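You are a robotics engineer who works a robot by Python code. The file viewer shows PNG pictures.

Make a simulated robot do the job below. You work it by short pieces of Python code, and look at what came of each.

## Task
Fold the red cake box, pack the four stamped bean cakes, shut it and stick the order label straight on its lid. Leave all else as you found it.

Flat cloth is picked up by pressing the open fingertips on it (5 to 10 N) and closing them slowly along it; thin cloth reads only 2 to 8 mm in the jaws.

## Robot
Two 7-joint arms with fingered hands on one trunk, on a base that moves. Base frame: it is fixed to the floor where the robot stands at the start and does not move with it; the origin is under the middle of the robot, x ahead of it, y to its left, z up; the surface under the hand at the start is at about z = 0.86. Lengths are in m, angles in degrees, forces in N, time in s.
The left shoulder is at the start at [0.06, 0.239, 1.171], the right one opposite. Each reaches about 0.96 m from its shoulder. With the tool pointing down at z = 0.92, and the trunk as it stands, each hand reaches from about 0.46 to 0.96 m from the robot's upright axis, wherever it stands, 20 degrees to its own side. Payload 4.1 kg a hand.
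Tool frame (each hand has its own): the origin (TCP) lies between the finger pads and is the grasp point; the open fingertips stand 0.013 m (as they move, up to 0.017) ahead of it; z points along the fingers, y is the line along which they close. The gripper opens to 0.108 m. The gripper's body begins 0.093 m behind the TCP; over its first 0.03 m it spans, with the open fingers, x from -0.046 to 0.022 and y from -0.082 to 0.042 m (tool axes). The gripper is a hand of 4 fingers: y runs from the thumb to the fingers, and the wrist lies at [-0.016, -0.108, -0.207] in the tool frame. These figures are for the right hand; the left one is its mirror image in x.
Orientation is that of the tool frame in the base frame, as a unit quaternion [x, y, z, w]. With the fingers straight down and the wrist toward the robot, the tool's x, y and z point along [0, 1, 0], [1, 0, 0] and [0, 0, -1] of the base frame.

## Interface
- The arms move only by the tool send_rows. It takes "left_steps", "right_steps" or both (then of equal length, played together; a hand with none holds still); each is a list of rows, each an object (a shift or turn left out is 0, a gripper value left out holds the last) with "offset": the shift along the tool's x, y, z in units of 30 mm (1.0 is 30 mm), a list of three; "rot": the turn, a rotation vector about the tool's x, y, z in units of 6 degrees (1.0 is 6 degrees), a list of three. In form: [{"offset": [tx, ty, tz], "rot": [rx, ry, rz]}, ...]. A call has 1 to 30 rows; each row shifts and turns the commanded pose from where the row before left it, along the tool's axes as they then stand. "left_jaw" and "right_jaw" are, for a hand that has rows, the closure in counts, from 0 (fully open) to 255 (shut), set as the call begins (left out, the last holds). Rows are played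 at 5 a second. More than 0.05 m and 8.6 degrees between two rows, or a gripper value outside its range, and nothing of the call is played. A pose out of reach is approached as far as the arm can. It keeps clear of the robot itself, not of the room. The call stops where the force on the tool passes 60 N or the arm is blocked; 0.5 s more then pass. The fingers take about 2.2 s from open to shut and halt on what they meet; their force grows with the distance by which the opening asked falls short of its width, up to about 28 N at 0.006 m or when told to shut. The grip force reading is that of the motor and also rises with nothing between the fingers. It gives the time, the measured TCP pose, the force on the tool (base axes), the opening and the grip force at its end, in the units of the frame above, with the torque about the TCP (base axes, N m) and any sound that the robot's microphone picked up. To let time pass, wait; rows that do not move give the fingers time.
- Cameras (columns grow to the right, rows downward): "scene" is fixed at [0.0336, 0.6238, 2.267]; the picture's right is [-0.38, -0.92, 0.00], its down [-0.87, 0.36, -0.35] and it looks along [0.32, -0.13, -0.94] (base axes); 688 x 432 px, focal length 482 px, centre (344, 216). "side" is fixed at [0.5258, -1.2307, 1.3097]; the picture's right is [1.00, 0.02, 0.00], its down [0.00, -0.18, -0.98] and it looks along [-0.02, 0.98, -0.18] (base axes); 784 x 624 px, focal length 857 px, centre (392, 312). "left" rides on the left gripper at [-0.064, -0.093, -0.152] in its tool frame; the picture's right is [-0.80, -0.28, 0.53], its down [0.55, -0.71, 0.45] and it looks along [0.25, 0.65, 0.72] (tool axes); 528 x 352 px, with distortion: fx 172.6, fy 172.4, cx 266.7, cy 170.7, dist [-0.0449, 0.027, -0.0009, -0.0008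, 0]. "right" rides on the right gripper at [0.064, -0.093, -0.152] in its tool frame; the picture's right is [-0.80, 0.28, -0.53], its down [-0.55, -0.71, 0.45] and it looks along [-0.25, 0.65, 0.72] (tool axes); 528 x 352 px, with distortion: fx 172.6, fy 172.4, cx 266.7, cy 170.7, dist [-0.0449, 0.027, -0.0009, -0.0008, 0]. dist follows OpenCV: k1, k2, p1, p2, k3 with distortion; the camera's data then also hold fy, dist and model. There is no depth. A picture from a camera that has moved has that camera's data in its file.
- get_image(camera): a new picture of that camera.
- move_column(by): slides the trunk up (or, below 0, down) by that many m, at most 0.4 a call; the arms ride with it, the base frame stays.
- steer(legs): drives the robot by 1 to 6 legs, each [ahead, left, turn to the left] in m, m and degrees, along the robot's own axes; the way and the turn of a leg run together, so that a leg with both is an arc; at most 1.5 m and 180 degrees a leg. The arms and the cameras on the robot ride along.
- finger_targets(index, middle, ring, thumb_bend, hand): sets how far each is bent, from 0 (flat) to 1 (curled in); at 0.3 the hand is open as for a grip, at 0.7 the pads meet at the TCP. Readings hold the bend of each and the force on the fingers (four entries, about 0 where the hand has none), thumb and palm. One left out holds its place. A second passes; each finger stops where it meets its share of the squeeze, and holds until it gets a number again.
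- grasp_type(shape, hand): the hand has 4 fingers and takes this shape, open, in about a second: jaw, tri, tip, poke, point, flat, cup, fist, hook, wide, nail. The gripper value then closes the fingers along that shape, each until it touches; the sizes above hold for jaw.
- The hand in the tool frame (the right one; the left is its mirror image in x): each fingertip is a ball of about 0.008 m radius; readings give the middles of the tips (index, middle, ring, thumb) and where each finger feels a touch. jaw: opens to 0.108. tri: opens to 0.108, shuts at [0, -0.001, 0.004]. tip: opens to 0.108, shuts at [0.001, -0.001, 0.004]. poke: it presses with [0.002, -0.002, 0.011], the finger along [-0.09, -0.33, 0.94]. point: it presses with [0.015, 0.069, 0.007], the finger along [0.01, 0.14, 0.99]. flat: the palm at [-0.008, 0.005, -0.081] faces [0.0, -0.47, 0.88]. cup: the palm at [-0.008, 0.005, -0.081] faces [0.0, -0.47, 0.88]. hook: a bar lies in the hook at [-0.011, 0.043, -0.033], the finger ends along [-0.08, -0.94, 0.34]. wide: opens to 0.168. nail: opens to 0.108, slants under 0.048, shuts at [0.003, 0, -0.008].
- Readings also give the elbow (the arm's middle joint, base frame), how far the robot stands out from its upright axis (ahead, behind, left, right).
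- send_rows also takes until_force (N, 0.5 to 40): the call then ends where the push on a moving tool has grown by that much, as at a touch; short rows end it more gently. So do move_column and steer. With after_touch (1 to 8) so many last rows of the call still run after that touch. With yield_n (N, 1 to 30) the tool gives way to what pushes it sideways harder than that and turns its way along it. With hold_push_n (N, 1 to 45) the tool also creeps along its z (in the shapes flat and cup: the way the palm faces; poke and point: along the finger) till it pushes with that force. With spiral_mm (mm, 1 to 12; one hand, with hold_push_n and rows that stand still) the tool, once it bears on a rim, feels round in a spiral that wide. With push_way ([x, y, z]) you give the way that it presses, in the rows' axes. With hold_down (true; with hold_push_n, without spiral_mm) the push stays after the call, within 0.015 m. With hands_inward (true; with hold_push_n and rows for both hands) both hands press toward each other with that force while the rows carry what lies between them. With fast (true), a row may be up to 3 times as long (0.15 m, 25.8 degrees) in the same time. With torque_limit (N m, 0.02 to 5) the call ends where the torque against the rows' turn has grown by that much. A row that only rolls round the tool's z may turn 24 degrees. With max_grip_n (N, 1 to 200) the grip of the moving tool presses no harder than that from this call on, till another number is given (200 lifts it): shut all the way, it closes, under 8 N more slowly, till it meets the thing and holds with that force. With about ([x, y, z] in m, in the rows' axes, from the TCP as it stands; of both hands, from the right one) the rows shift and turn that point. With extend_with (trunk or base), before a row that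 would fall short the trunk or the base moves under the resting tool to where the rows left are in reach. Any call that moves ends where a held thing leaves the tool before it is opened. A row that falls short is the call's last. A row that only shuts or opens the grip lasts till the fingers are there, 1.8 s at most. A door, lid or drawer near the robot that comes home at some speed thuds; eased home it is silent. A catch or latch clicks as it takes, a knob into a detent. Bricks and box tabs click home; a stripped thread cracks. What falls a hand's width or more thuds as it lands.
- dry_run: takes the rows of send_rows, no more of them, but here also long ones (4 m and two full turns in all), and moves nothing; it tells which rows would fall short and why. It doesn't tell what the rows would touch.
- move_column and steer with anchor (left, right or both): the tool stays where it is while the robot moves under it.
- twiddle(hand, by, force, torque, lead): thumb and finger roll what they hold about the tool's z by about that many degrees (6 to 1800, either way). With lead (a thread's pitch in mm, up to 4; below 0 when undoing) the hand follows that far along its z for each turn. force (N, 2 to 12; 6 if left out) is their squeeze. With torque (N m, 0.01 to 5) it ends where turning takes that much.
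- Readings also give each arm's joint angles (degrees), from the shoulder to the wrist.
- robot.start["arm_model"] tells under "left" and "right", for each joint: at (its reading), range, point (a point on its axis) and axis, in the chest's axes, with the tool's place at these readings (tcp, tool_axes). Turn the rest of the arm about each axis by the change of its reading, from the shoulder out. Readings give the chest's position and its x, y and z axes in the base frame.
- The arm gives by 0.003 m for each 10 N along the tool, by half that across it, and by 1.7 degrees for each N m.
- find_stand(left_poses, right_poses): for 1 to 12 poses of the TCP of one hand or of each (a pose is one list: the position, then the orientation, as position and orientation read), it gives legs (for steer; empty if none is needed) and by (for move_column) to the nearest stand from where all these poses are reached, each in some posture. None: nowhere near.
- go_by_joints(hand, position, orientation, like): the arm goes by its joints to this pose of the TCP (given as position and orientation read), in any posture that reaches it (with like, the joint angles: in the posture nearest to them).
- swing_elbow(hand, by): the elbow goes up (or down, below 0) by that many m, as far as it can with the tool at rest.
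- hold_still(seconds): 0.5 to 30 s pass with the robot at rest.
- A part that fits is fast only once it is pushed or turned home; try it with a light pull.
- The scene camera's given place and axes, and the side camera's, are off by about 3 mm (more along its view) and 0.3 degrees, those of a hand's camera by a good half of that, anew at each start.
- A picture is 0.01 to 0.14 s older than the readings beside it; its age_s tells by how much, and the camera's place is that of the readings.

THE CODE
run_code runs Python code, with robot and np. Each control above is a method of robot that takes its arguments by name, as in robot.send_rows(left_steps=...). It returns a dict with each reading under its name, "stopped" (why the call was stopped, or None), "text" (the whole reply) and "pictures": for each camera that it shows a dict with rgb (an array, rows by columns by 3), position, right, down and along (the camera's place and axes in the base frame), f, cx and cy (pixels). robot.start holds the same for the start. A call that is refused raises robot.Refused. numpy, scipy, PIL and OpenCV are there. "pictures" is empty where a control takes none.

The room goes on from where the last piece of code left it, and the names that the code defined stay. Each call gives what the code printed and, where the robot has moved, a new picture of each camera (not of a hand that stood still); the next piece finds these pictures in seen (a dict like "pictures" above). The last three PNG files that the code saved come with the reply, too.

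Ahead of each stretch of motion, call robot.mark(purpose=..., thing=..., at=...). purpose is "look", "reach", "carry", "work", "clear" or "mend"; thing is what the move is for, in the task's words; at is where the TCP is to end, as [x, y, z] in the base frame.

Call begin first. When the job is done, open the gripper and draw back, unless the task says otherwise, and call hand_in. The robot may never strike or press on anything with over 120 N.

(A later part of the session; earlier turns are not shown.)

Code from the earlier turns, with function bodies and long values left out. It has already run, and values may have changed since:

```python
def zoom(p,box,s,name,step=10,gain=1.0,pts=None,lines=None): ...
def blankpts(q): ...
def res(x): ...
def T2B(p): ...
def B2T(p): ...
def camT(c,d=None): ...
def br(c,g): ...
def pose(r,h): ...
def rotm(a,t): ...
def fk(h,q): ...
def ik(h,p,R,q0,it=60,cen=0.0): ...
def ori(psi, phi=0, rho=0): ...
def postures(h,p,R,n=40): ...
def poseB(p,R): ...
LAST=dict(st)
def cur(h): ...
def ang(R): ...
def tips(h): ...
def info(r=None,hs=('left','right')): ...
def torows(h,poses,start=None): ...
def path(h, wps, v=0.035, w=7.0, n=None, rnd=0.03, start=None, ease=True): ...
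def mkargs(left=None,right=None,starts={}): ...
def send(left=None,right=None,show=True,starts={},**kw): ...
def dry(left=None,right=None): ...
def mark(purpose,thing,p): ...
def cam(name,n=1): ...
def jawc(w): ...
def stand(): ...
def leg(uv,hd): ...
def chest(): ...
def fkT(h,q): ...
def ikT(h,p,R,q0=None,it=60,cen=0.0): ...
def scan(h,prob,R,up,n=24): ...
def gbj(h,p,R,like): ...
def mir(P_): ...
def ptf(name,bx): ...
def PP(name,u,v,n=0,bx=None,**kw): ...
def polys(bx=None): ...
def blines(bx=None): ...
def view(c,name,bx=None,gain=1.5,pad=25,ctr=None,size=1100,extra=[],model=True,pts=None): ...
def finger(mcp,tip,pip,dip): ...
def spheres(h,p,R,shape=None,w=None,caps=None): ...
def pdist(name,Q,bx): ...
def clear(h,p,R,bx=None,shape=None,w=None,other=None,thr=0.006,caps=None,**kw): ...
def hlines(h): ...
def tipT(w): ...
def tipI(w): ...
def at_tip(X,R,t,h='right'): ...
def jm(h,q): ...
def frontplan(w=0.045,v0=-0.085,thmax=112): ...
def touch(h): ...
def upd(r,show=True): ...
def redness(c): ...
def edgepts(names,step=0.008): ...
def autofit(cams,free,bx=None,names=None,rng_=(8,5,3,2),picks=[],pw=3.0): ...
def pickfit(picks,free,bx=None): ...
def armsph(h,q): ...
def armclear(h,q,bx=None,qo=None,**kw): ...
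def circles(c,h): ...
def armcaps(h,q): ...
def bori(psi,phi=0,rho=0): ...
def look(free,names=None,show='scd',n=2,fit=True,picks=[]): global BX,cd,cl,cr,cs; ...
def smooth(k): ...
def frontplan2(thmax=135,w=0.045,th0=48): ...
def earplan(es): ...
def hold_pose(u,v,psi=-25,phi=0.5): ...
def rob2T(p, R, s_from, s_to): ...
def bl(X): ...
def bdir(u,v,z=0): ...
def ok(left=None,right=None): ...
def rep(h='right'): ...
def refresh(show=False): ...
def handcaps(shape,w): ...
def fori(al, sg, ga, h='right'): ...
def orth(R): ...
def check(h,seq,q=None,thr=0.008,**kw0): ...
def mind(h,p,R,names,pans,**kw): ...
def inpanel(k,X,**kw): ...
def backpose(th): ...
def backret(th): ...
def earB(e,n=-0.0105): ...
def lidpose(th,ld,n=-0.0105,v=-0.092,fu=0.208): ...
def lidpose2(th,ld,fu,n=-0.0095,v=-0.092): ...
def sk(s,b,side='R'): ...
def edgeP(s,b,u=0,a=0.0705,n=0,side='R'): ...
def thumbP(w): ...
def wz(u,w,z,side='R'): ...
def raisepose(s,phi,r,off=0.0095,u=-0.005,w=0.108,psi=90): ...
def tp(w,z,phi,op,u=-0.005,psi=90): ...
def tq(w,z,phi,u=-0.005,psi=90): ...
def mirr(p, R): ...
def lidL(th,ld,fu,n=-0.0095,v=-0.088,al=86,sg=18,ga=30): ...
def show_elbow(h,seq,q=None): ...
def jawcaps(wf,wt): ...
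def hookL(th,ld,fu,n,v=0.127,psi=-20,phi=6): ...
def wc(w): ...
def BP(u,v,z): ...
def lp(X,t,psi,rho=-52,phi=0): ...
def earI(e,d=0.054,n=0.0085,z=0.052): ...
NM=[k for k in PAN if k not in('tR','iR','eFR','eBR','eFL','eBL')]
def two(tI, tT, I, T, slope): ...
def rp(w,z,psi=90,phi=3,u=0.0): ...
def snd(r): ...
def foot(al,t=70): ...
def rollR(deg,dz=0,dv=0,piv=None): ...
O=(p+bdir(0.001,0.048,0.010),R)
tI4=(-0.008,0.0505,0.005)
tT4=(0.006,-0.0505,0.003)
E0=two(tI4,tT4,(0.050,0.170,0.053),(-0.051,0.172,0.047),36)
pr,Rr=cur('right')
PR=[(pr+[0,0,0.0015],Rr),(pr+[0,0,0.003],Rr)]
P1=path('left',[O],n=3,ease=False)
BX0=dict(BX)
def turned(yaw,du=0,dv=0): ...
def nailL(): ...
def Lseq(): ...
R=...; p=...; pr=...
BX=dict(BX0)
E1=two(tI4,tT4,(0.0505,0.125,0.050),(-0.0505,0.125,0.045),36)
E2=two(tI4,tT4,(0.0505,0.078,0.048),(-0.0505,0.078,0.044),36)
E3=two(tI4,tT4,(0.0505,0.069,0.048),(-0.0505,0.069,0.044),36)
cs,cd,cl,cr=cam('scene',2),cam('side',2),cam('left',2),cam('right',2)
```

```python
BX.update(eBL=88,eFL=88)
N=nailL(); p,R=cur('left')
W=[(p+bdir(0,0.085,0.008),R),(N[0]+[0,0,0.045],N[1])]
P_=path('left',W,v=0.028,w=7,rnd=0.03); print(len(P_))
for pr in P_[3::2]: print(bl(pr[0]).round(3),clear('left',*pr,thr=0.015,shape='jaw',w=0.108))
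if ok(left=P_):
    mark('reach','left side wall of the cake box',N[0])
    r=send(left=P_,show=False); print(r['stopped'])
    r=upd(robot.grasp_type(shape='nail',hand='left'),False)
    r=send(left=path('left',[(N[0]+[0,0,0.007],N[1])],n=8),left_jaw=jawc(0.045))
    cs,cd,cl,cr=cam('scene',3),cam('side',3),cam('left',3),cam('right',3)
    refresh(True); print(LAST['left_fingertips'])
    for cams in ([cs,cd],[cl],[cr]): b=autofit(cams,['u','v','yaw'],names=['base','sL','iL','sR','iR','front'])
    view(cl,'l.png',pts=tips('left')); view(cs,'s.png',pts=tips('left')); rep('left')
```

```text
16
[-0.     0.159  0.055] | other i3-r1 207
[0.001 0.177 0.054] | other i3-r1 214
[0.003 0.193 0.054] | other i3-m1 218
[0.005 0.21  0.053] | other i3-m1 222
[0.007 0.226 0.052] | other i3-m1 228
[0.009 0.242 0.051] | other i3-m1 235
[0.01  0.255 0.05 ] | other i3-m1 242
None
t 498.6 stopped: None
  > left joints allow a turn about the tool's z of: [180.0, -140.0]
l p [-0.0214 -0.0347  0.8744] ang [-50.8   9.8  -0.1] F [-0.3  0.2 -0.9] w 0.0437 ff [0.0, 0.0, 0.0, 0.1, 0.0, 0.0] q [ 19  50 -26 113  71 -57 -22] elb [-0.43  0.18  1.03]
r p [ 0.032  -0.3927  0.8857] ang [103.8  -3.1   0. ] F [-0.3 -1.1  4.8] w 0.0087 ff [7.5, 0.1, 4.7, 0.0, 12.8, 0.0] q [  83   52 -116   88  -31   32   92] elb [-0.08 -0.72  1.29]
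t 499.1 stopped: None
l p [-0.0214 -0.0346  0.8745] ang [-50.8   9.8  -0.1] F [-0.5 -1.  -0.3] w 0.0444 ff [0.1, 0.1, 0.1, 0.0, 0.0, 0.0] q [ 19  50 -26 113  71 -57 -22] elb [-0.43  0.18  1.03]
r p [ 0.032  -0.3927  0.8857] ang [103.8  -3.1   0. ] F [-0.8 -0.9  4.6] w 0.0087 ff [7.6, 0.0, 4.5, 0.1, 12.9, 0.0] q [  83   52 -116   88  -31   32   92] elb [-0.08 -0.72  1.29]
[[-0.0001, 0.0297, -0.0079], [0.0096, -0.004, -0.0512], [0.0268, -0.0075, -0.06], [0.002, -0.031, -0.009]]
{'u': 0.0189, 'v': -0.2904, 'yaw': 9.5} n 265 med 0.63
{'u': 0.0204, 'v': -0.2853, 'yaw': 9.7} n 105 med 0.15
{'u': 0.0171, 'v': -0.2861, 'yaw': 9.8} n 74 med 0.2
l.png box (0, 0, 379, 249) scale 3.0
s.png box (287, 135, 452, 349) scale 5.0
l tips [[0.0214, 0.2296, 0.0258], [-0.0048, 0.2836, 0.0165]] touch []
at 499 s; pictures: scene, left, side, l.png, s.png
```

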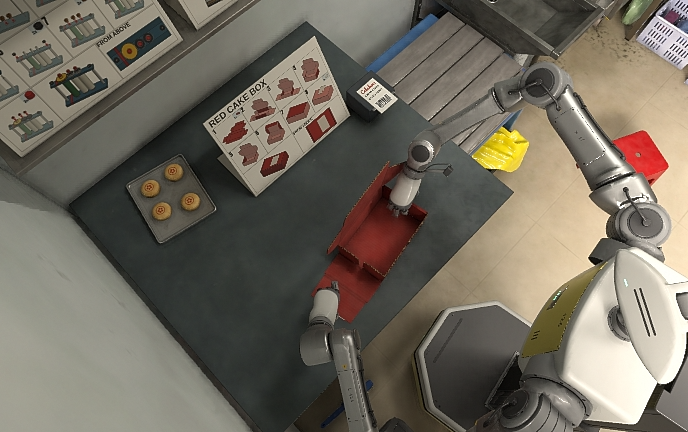

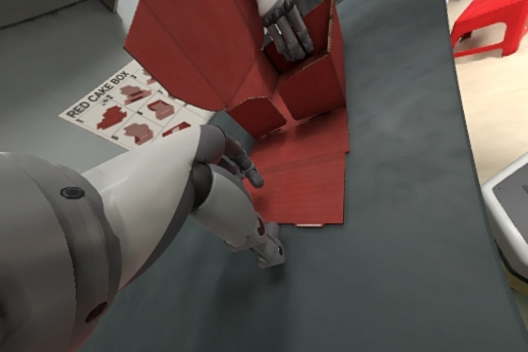

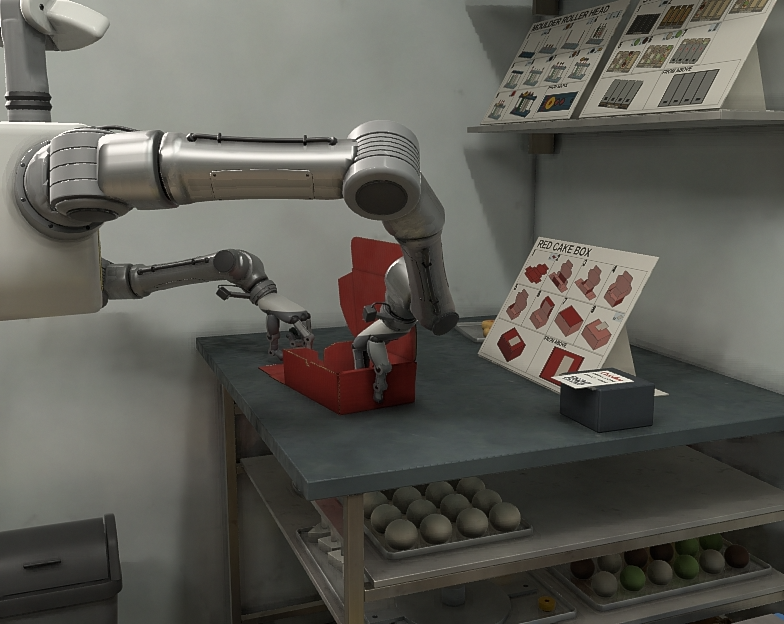

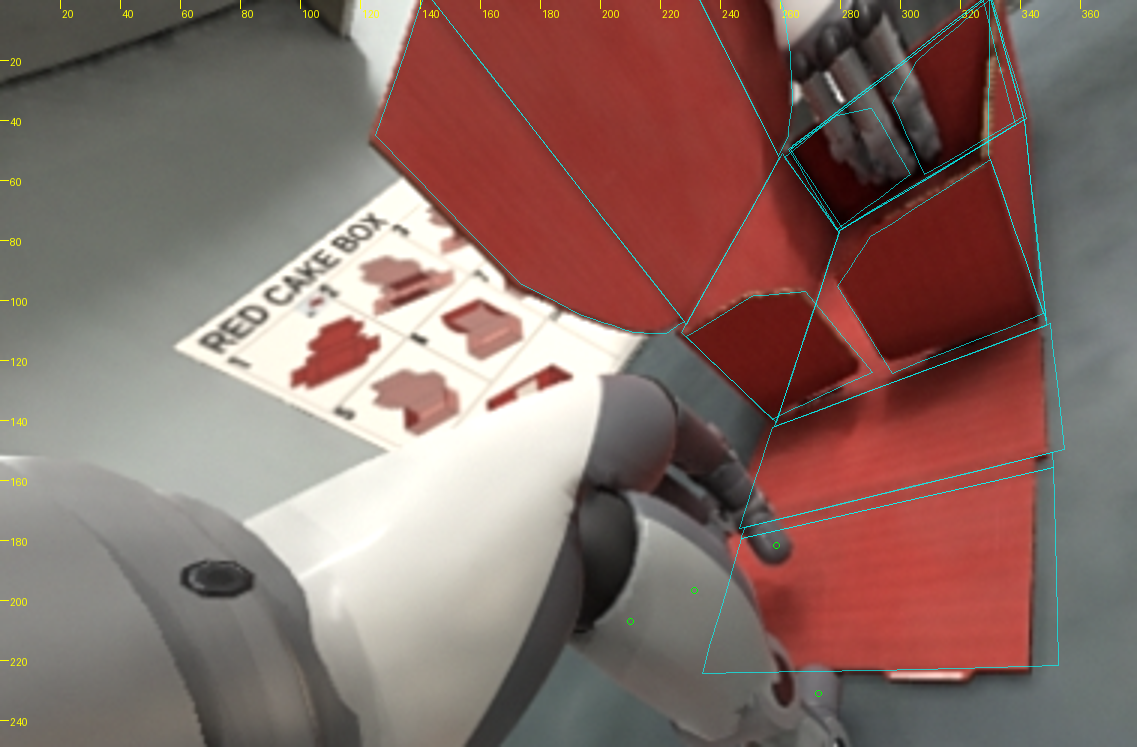

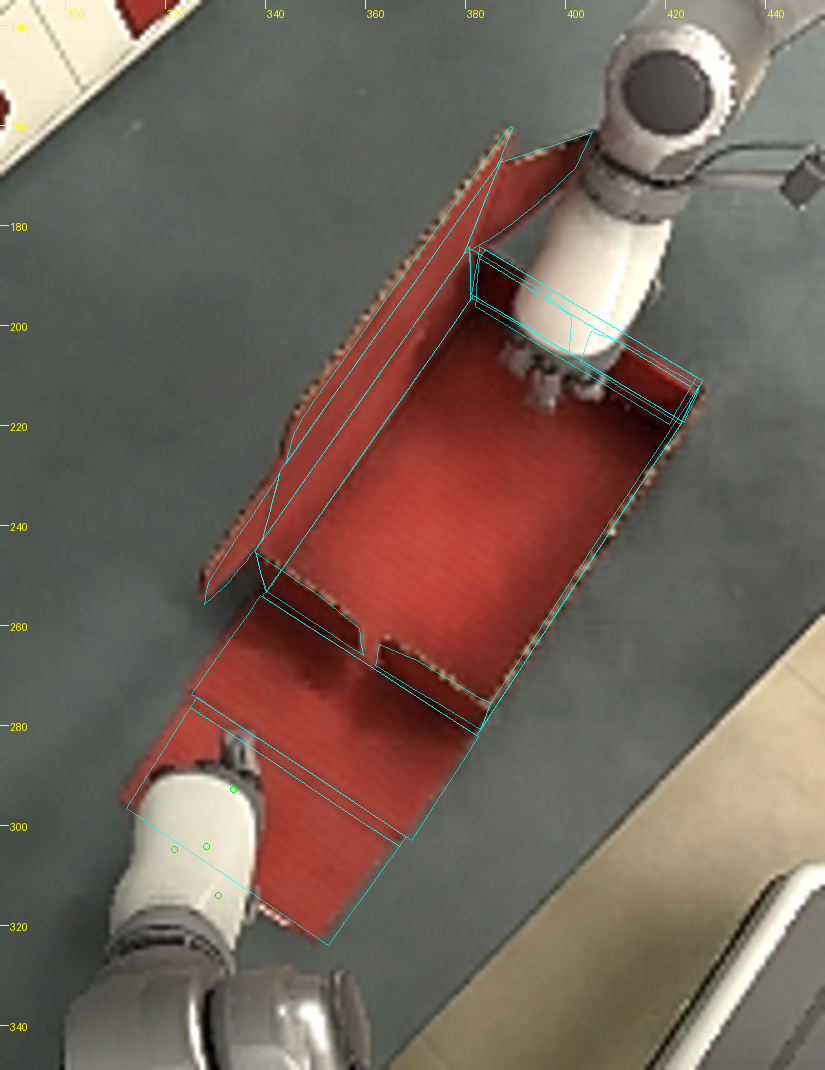

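```python
BX.update(u=0.0200,v=-0.2855,yaw=9.7,eBL=89,eFL=90); rep('left')
p,R=cur('left'); th=bl(tips('left'))[3]
A=(p+bdir(-0.003-th[0],0.2838-th[1],-0.003),R)
r=send(left=path('left',[A],n=2,ease=False)+path('left',[(A[0]+[0,0,-0.008],R)],n=8,ease=False,start=A),until_force=1.5); rep('left')
p,R=cur('left'); tgt=p+bdir(0,-0.008)
mark('work','left side wall of the cake box',tgt+[0,0,0.012])
r=send(left=[(p,R)]*3+path('left',[(tgt,R)],n=6,ease=False)+[(tgt,R)]*2,hold_push_n=3); rep('left')
p,R=cur('left'); way=[float(a) for a in R.T@bdir(0,-1)]
P_=[(p,R)]*4+[(p+[0,0,z],R) for z in (0.001,0.002,0.0035,0.005,0.007,0.009,0.012,0.015,0.015)]
r=send(left=P_,hold_push_n=3,push_way=way); rep('left')
cl,cd=cam('left',2),cam('side',2)
zoom(cl,(190,110,390,290),5,'a.png',gain=1.8,lines=blines()); zoom(cd,(245,320,345,400),10,'b.png',gain=1.8)
```

```text
l tips [[0.0152, 0.23, 0.0258], [-0.0126, 0.2832, 0.0165]] touch []
t 501.6 stopped: stopped in row 10 (left hand): the force on the tool changed by as much as was asked; the commanded pose now lies on the row's line, as far along as the tool got
  > left joints allow a turn about the tool's z of: [180.0, -150.0]
  > stopped in row 10 (left hand): the force on the tool changed by as much as was asked; the commanded pose now lies on the row's line, as far along as the tool got
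l p [-0.0119 -0.0321  0.8653] ang [-50.8   9.7  -0.1] F [-0.1  0.9  1.5] w 0.0444 ff [0.1, 0.1, 0.0, 0.1, 0.5, 0.0] q [ 20  49 -27 111  71 -56 -24] elb [-0.42  0.18  1.03]
r p [ 0.0329 -0.3933  0.8869] ang [103.9  -3.    0.1] F [0.1 0.6 0.1] w 0.0088 ff [7.4, 0.1, 4.5, 0.1, 12.0, 0.0] q [  83   52 -116   88  -31   32   92] elb [-0.08 -0.72  1.29]
l tips [[0.025, 0.2308, 0.0165], [-0.0032, 0.2836, 0.0074]] touch [None, None, None, [-0.0052, 0.2778, -0.0013]]
t 504.1 stopped: None
  > left joints allow a turn about the tool's z of: [180.0, -150.0]
l p [-0.0104 -0.0416  0.8652] ang [-50.7   9.5  -0. ] F [-0.2  1.9  3.3] w 0.045 ff [0.0, 0.0, 0.0, 0.2, 3.0, 0.0] q [ 20  49 -28 111  70 -57 -23] elb [-0.42  0.18  1.03]
r p [ 0.0328 -0.3934  0.8869] ang [103.9  -3.    0.1] F [-0.7  0.2  0.4] w 0.0088 ff [7.4, 0.0, 4.3, 0.1, 11.9, 0.0] q [  83   52 -116   88  -31   32   92] elb [-0.07 -0.72  1.29]
l tips [[0.0249, 0.2212, 0.0163], [-0.0034, 0.2745, 0.0071]] touch [None, None, None, [-0.0053, 0.2673, -0.0014]]
t 507.2 stopped: None
  > left joints allow a turn about the tool's z of: [180.0, -140.0]
l p [-0.0107 -0.0404  0.8807] ang [-50.7   9.7  -0.1] F [-0.2  2.8 -0.5] w 0.045 ff [0.0, 0.0, 0.0, 0.0, 2.6, 0.1] q [ 21  49 -27 113  70 -58 -21] elb [-0.42  0.18  1.03]
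r p [ 0.033  -0.3939  0.8869] ang [103.9  -3.    0.1] F [ 0.6 -2.6  0.9] w 0.0086 ff [6.2, 0.0, 3.9, 0.1, 12.9, 0.0] q [  83   52 -116   88  -31   32   92] elb [-0.07 -0.72  1.29]
l tips [[0.0248, 0.2225, 0.0319], [-0.0034, 0.2757, 0.0225]] touch [None, None, None, [-0.0046, 0.2685, 0.0137]]
at 507 s; pictures: scene, left, side, a.png, b.png
```

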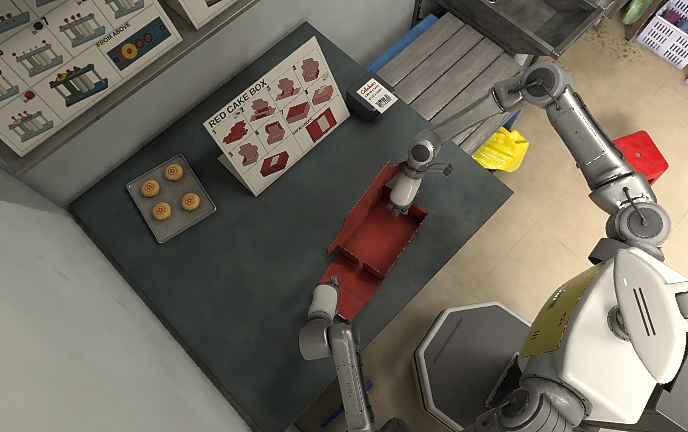

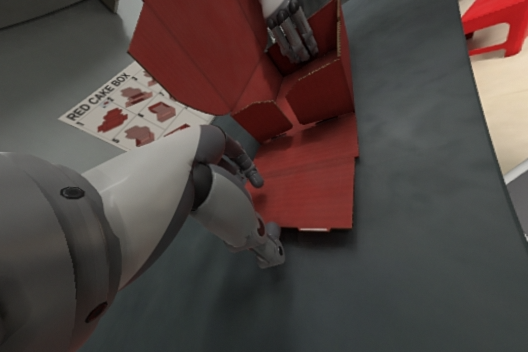

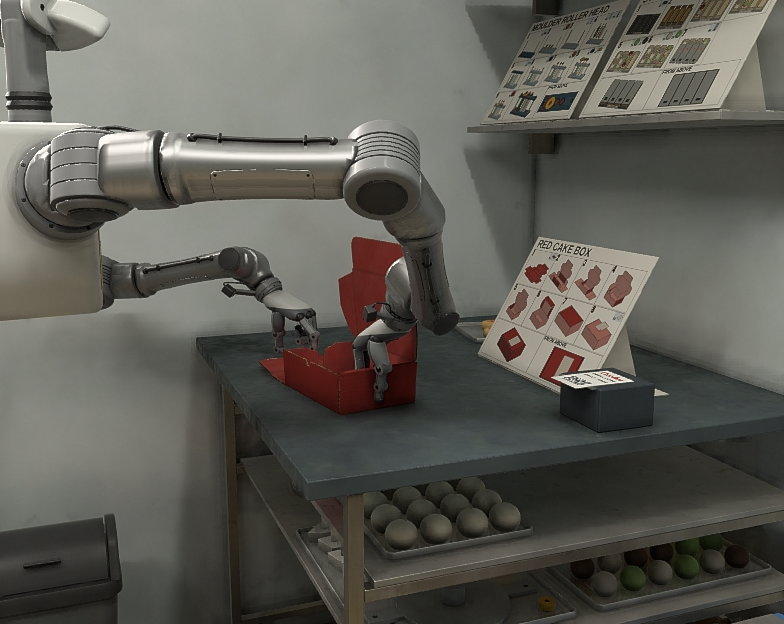

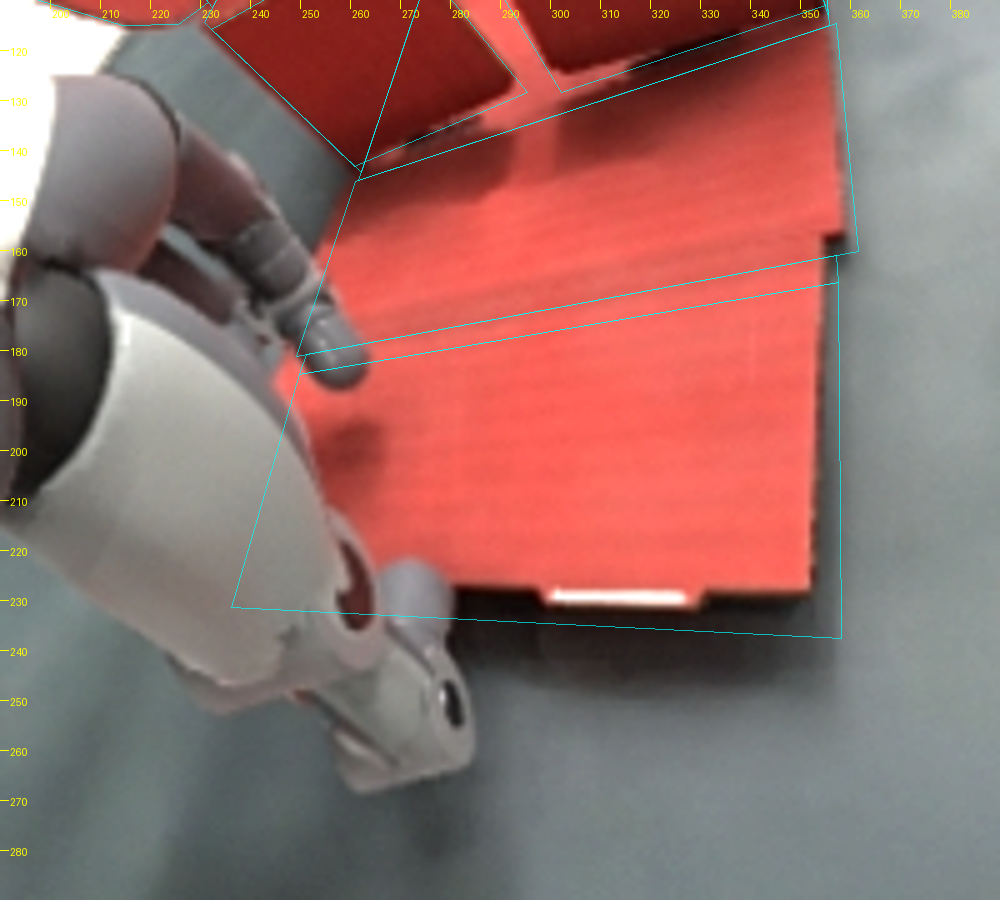

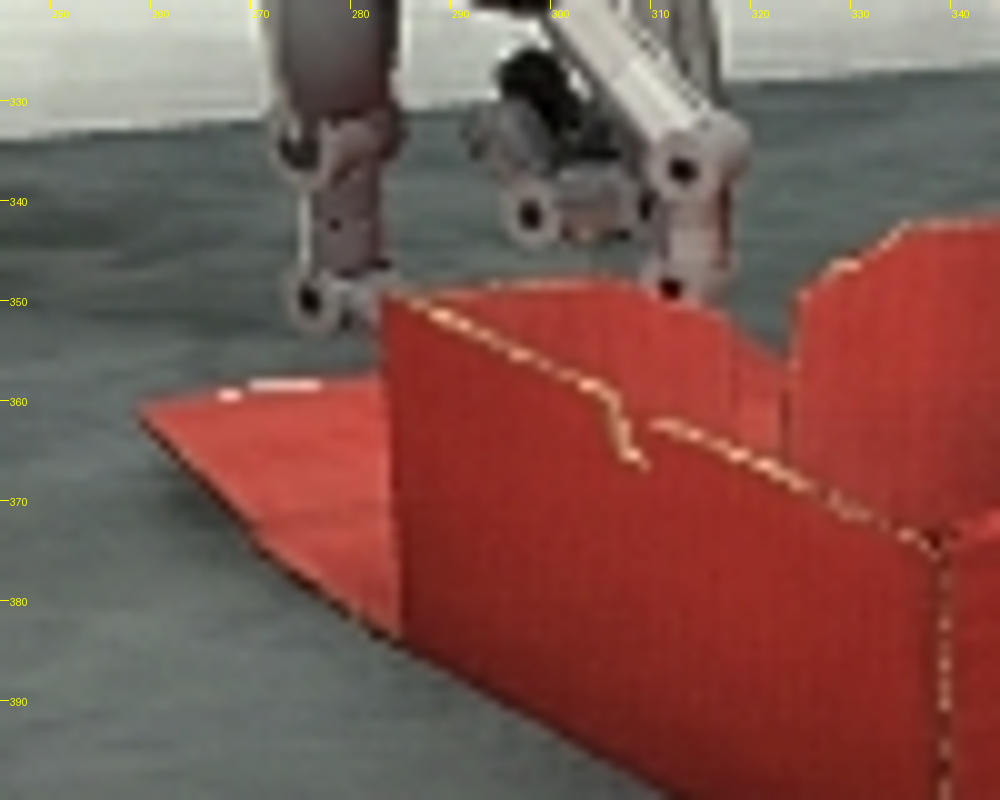

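```python
BX.update(yaw=9.2,u=0.0205,v=-0.2865)
p0,R=cur('left'); E0=edgeP(0,11,side='L')
SB=[(1,16,.0705),(3,21,.0705),(6,26,.0705),(10,31,.0705),(14,37,.0705),(19,43,.0705),(24,49,.0705),(28,55,.0705),(33,64,.0705),(37,76,.0705),(38,88,.0695),(37,99,.066),(35,110,.060)]
W=[(p0+edgeP(s,b,a=a,side='L')-E0,R) for s,b,a in SB]
for (s,b,a),pr in list(zip(SB,W))[6:]: print(s,b,clear('left',*pr,thr=0.012,**sk(s,b,'L')))
P_=path('left',W,v=0.009,rnd=0.003); print(len(P_))
pr,Rr=cur('right'); PR=[(pr+[0,0,-0.0015],Rr),(pr+[0,0,-0.003],Rr)]
if ok(left=P_):
    mark('work','left side wall of the cake box',P_[-1][0])
    r=send(left=P_,right=PR); rep('left')
    BX.update(sk(32,110,'L'))
    cs,cd,cl,cr=cam('scene',2),cam('side',2),cam('left',2),cam('right',2)
    view(cr,'r.png'); view(cd,'d.png'); view(cl,'l.png')
```

```text
24 49 t3-iL 2, | other i1-palm 196
28 55 t3-iL 2, | other i1-palm 183
33 64 t3-iL 2, | other i1-palm 164
37 76 palm-wL 8, t3-iL 2, | other i1-palm 143
38 88 palm-lid 11, palm-wL 7, t3-iL 1, | other i1-palm 126
37 99 palm-lid 9, palm-wL 8, t3-iL 2, | other i1-palm 116
35 110 palm-lid 11, palm-wL 9, t3-iL 1, | other i1-palm 113
25
t 512.5 stopped: None
  > left joints allow a turn about the tool's z of: [200.0, -100.0]
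  > right joints allow a turn about the tool's z of: [170.0, -360.0]
l p [ 0.0118 -0.1778  0.9501] ang [-50.7   9.7  -0.1] F [-0.8  1.1  1.2] w 0.0451 ff [0.1, 0.1, 0.1, 0.0, 1.3, 0.1] q [ 32  40 -36 120  55 -66   1] elb [-0.33  0.13  1.02]
r p [ 0.0313 -0.3928  0.8864] ang [103.9  -3.    0.1] F [ 1.  -2.8  6.3] w 0.0083 ff [6.8, 0.0, 4.5, 0.0, 13.4, 0.0] q [  83   52 -116   88  -31   32   92] elb [-0.07 -0.72  1.29]
l tips [[0.0228, 0.0845, 0.1013], [-0.0056, 0.1368, 0.0929]] touch [None, None, None, [-0.0072, 0.1301, 0.0832]]
r.png box (168, 0, 528, 352) scale 3.0
d.png box (247, 210, 441, 439) scale 5.0
l.png box (0, 0, 403, 345) scale 2.5
at 513 s; pictures: scene, left, side, r.png, d.png, l.png
```

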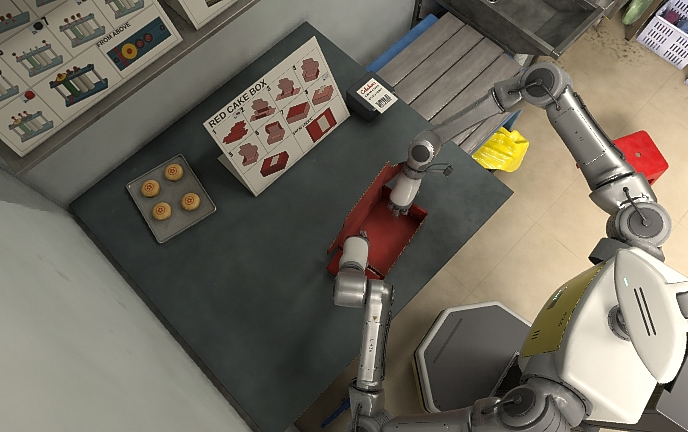

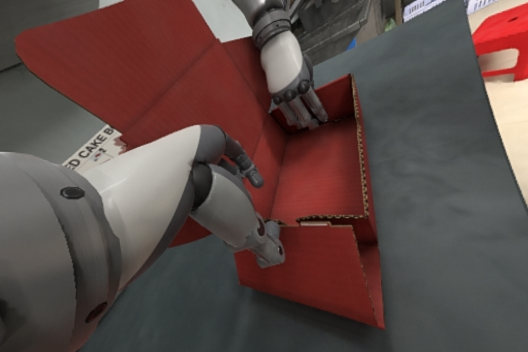

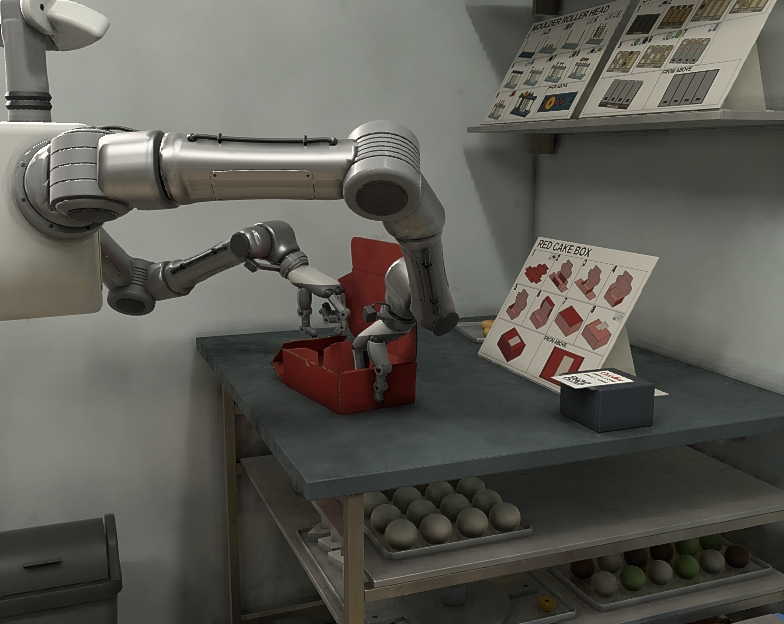

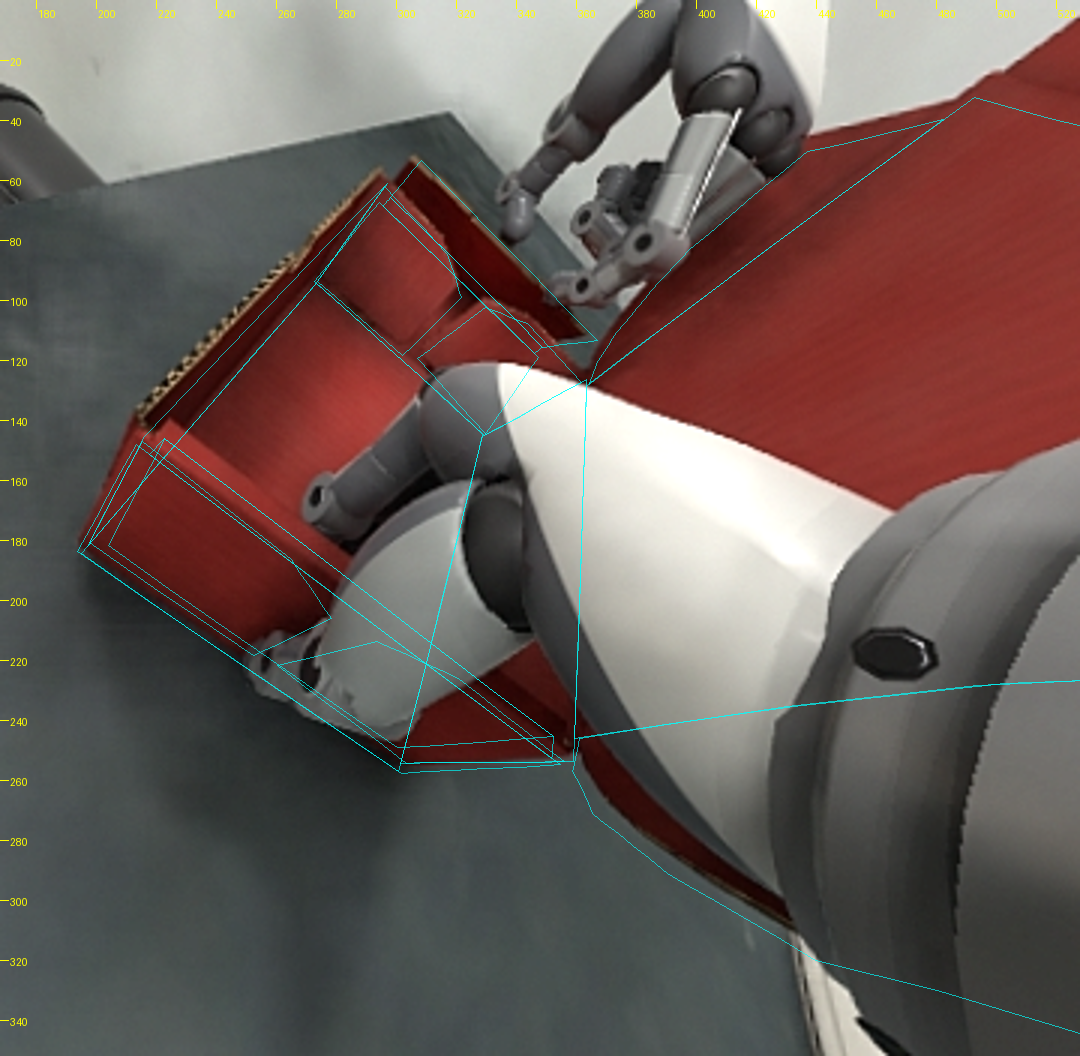

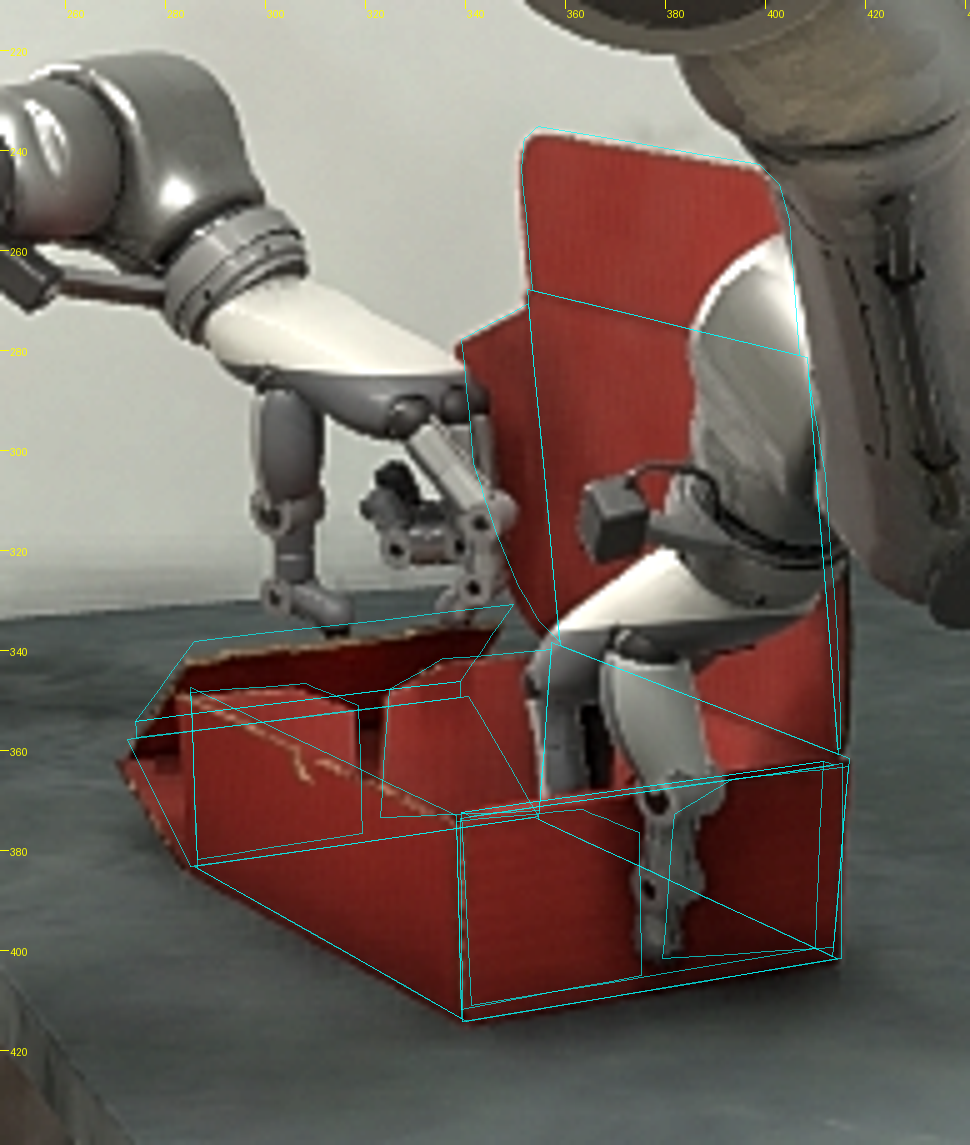

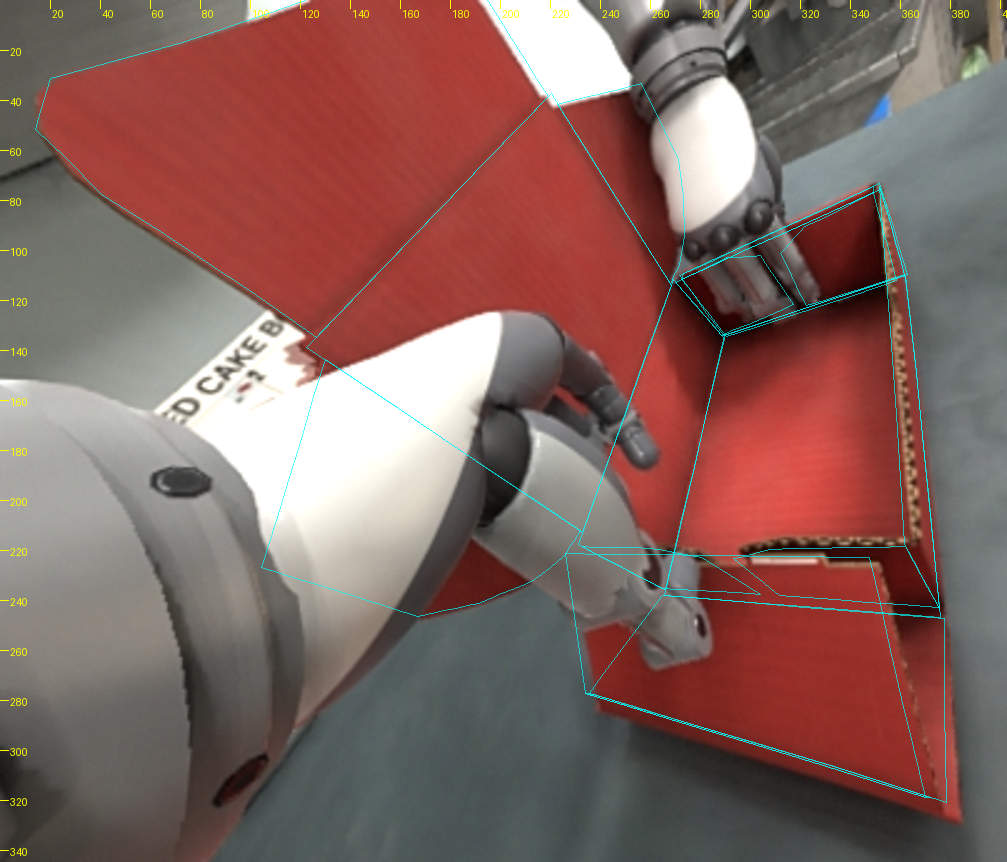

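```python
p0,R=cur('left'); E0=edgeP(27,114,a=0.068,side='L')
W=[(p0+edgeP(s,b,a=0.066,side='L')-E0+[0,0,dz],R) for s,b,dz in [(26,96,0),(23,79,0.002),(19,64,0.016)]]+[mirr(wz(-0.010,-0.088,0.132),bori(88,41))]
PL=path('left',W,v=0.018,w=6,rnd=0.012)
for pr in PL[3:]: print(clear('left',*pr,thr=0.01,**sk(15,65,'L')))
print(clear('left',*PL[-1],thr=0.02,shape='jaw',w=0.108,**sk(15,65,'L')))
if ok(left=PL):
    mark('reach','left side wall of the cake box',mirr(*at_tip(wz(-0.005,-0.097,0.0105),bori(90,43),thumbP(0.108)))[0])
    r=send(left=PL,show=False)
    r=upd(robot.grasp_type(shape='jaw',hand='left'))
    BX.update(sk(13,65,'L'))
    cs,cd,cl,cr=cam('scene',2),cam('side',2),cam('left',2),cam('right',2)
    b=autofit([cs,cd,cl,cr],['u','v','yaw','sL','tL','iL'],names=['base','iL','sL','front','sR','iR'])
    view(cr,'r.png',bx=b); view(cd,'d.png',bx=b); view(cl,'l.png',bx=b)
```

```text
palm-wL 9, | other i1-palm 168
| other i1-palm 182
| other i1-palm 192
| other i2-palm 198
| other i2-palm 205
| other i2-palm 212
| other i2-palm 219
| other i2-palm 227
| other i2-palm 235
| other i2-palm 239
| other m3-palm 213
t 516.4 stopped: None
l p [-0.0237 -0.0855  0.9929] ang [-78.6  41.1   0.3] F [-0.4  0.1 -0.3] w 0.1 ff [0.0, 0.1, 0.0, 0.0, 0.1, 0.1] q [ 24  44  -9 101 119 -72 -62] elb [-0.39  0.16  1.03]
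r p [ 0.0312 -0.3925  0.8864] ang [103.9  -3.1   0.2] F [ 0.1 -1.9  5.6] w 0.0083 ff [6.9, 0.0, 4.4, 0.1, 13.5, 0.0] q [  83   52 -116   88  -31   32   92] elb [-0.07 -0.72  1.29]
{'u': 0.0175, 'v': -0.2847, 'yaw': 9.4, 'sL': 11.1, 'tL': 70.6, 'iL': -19.2} n 469 med 0.68
r.png box (168, 0, 528, 352) scale 3.0
d.png box (240, 210, 440, 439) scale 5.0
l.png box (167, 99, 406, 322) scale 4.5
at 517 s; pictures: scene, left, side, r.png, d.png, l.png
```

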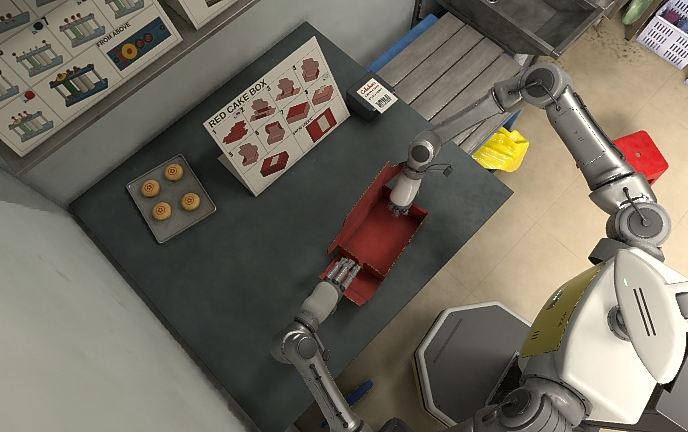

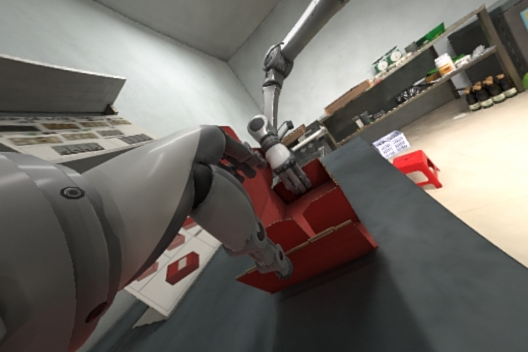

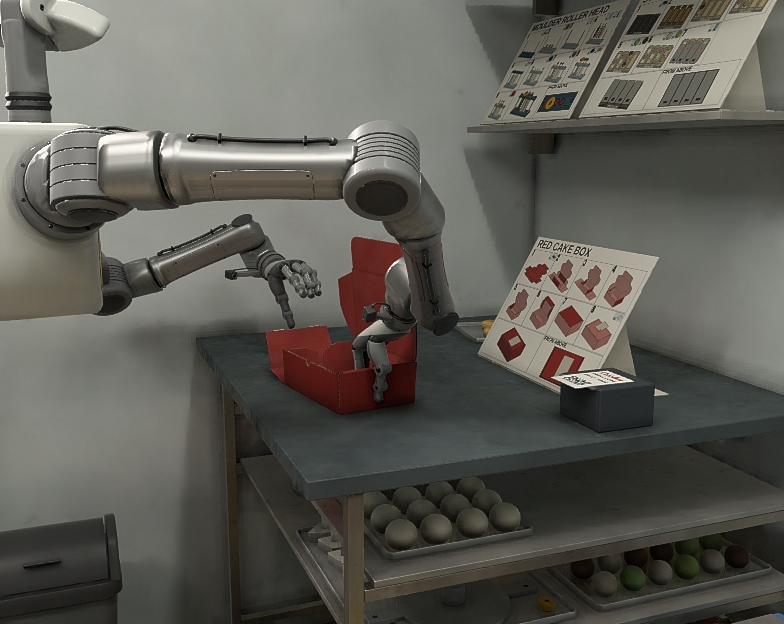

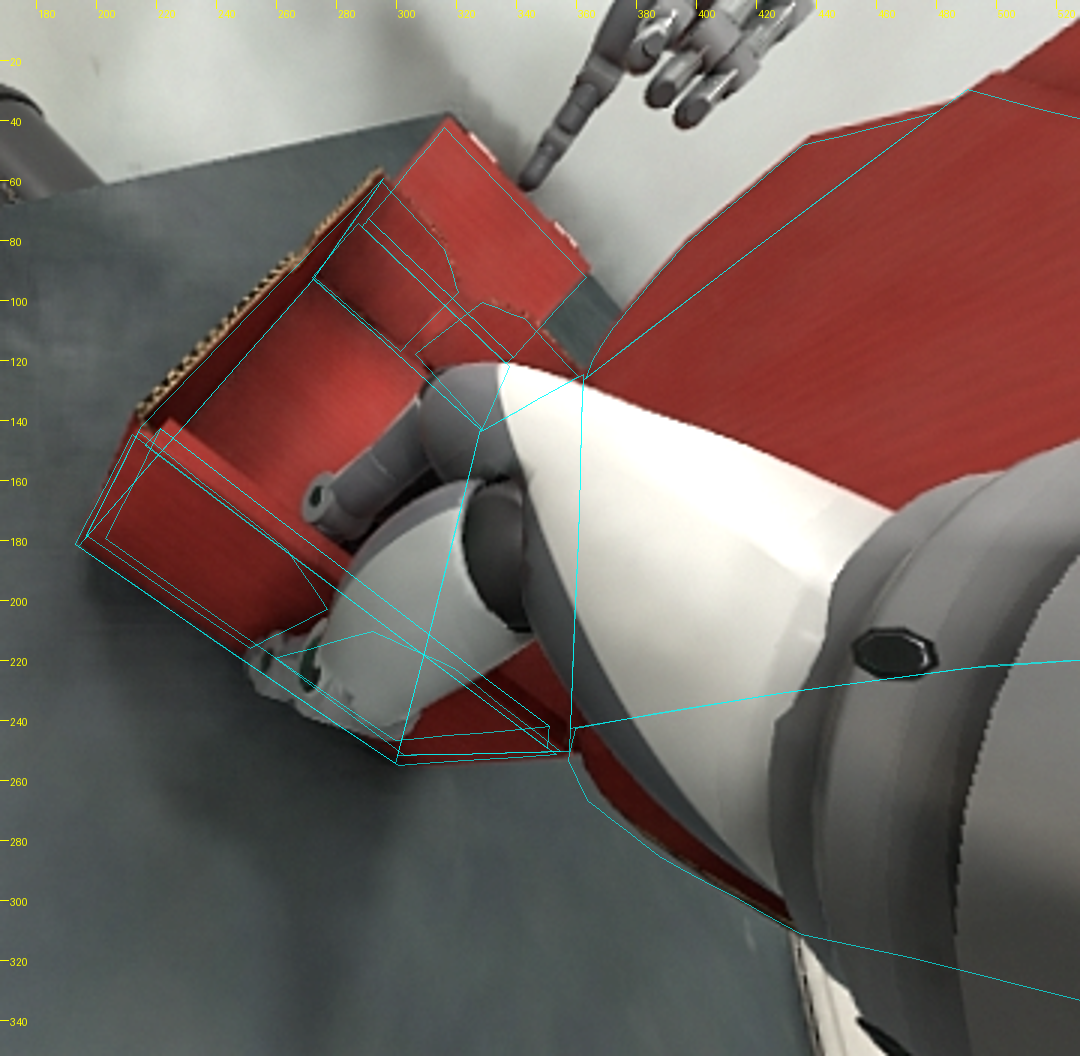

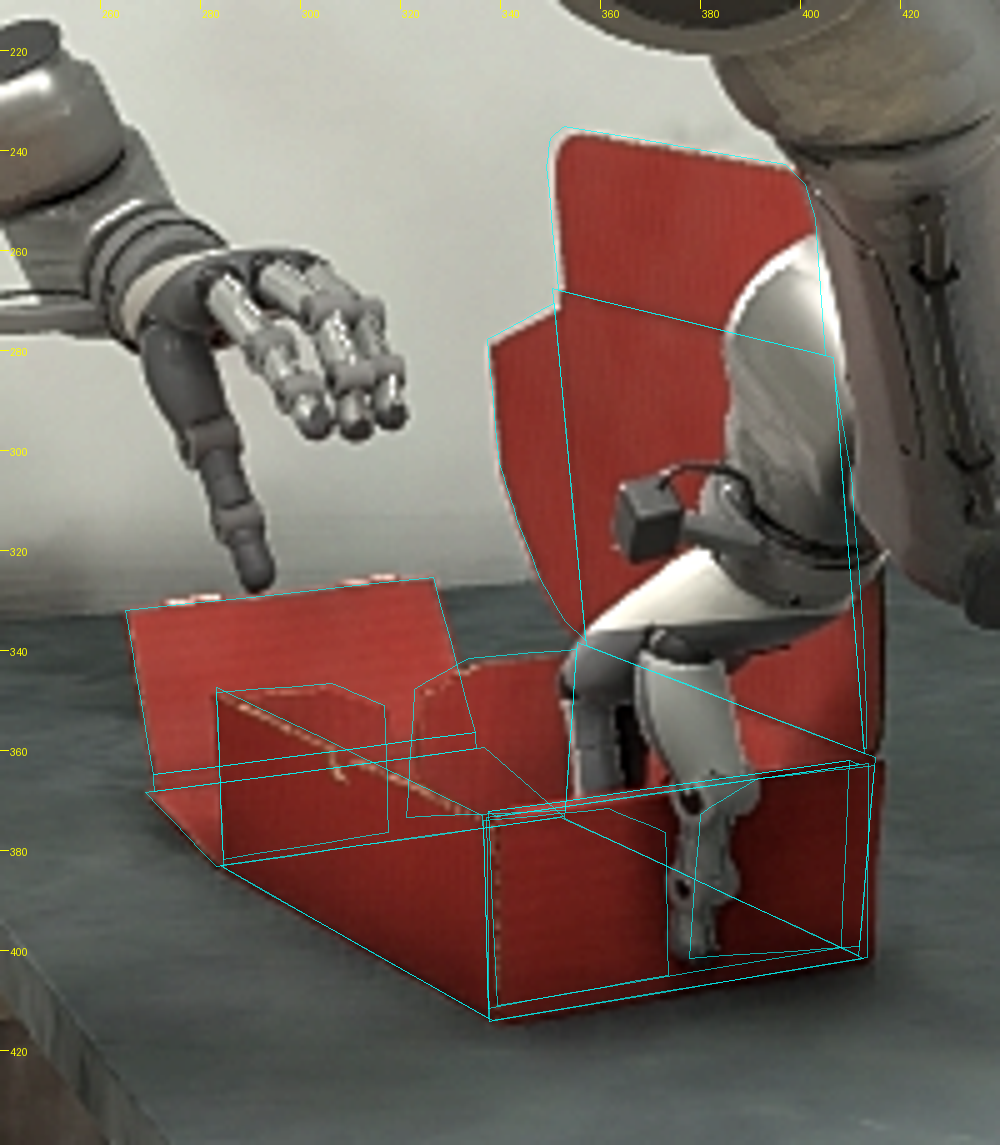

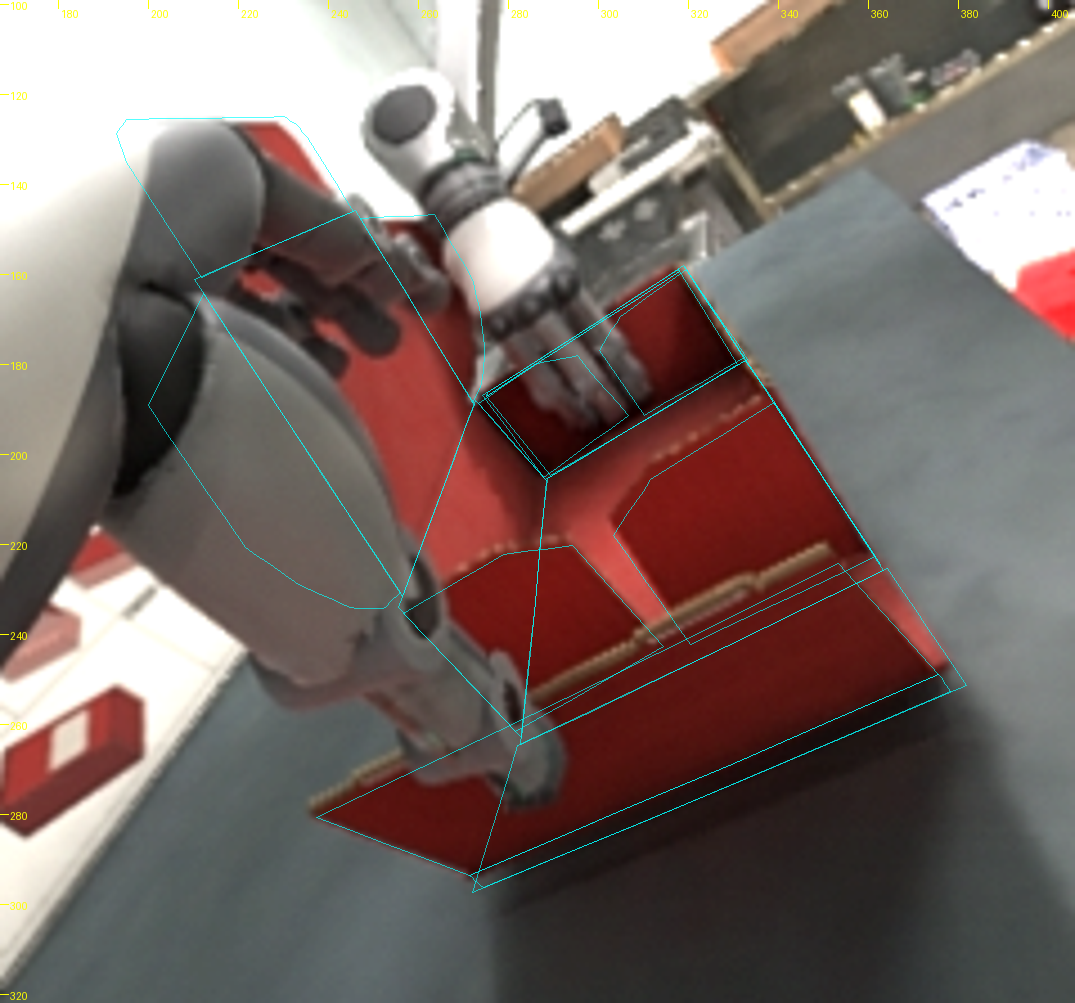

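```python
import inspect
cs,cd,cl,cr=cam('scene',2),cam('side',2),cam('left',2),cam('right',2)
view(cs,'a.png'); view(cl,'b.png'); view(cd,'c.png')
rep('left'); rep('right')
```

```text
a.png box (295, 135, 453, 325) scale 6.0
b.png box (167, 100, 401, 319) scale 4.5
c.png box (244, 210, 441, 439) scale 5.0
l tips [[-0.0179, 0.1564, 0.1677], [-0.0059, 0.2491, 0.0902]] touch []
r tips [[-0.0168, -0.1031, 0.0207], [-0.0047, -0.1234, 0.0228]] touch [[-0.0167, -0.1081, 0.0192], None, [0.0217, -0.1081, 0.0235], [-0.004, -0.1186, 0.0228]]
at 517 s; pictures: a.png, b.png, c.png
```

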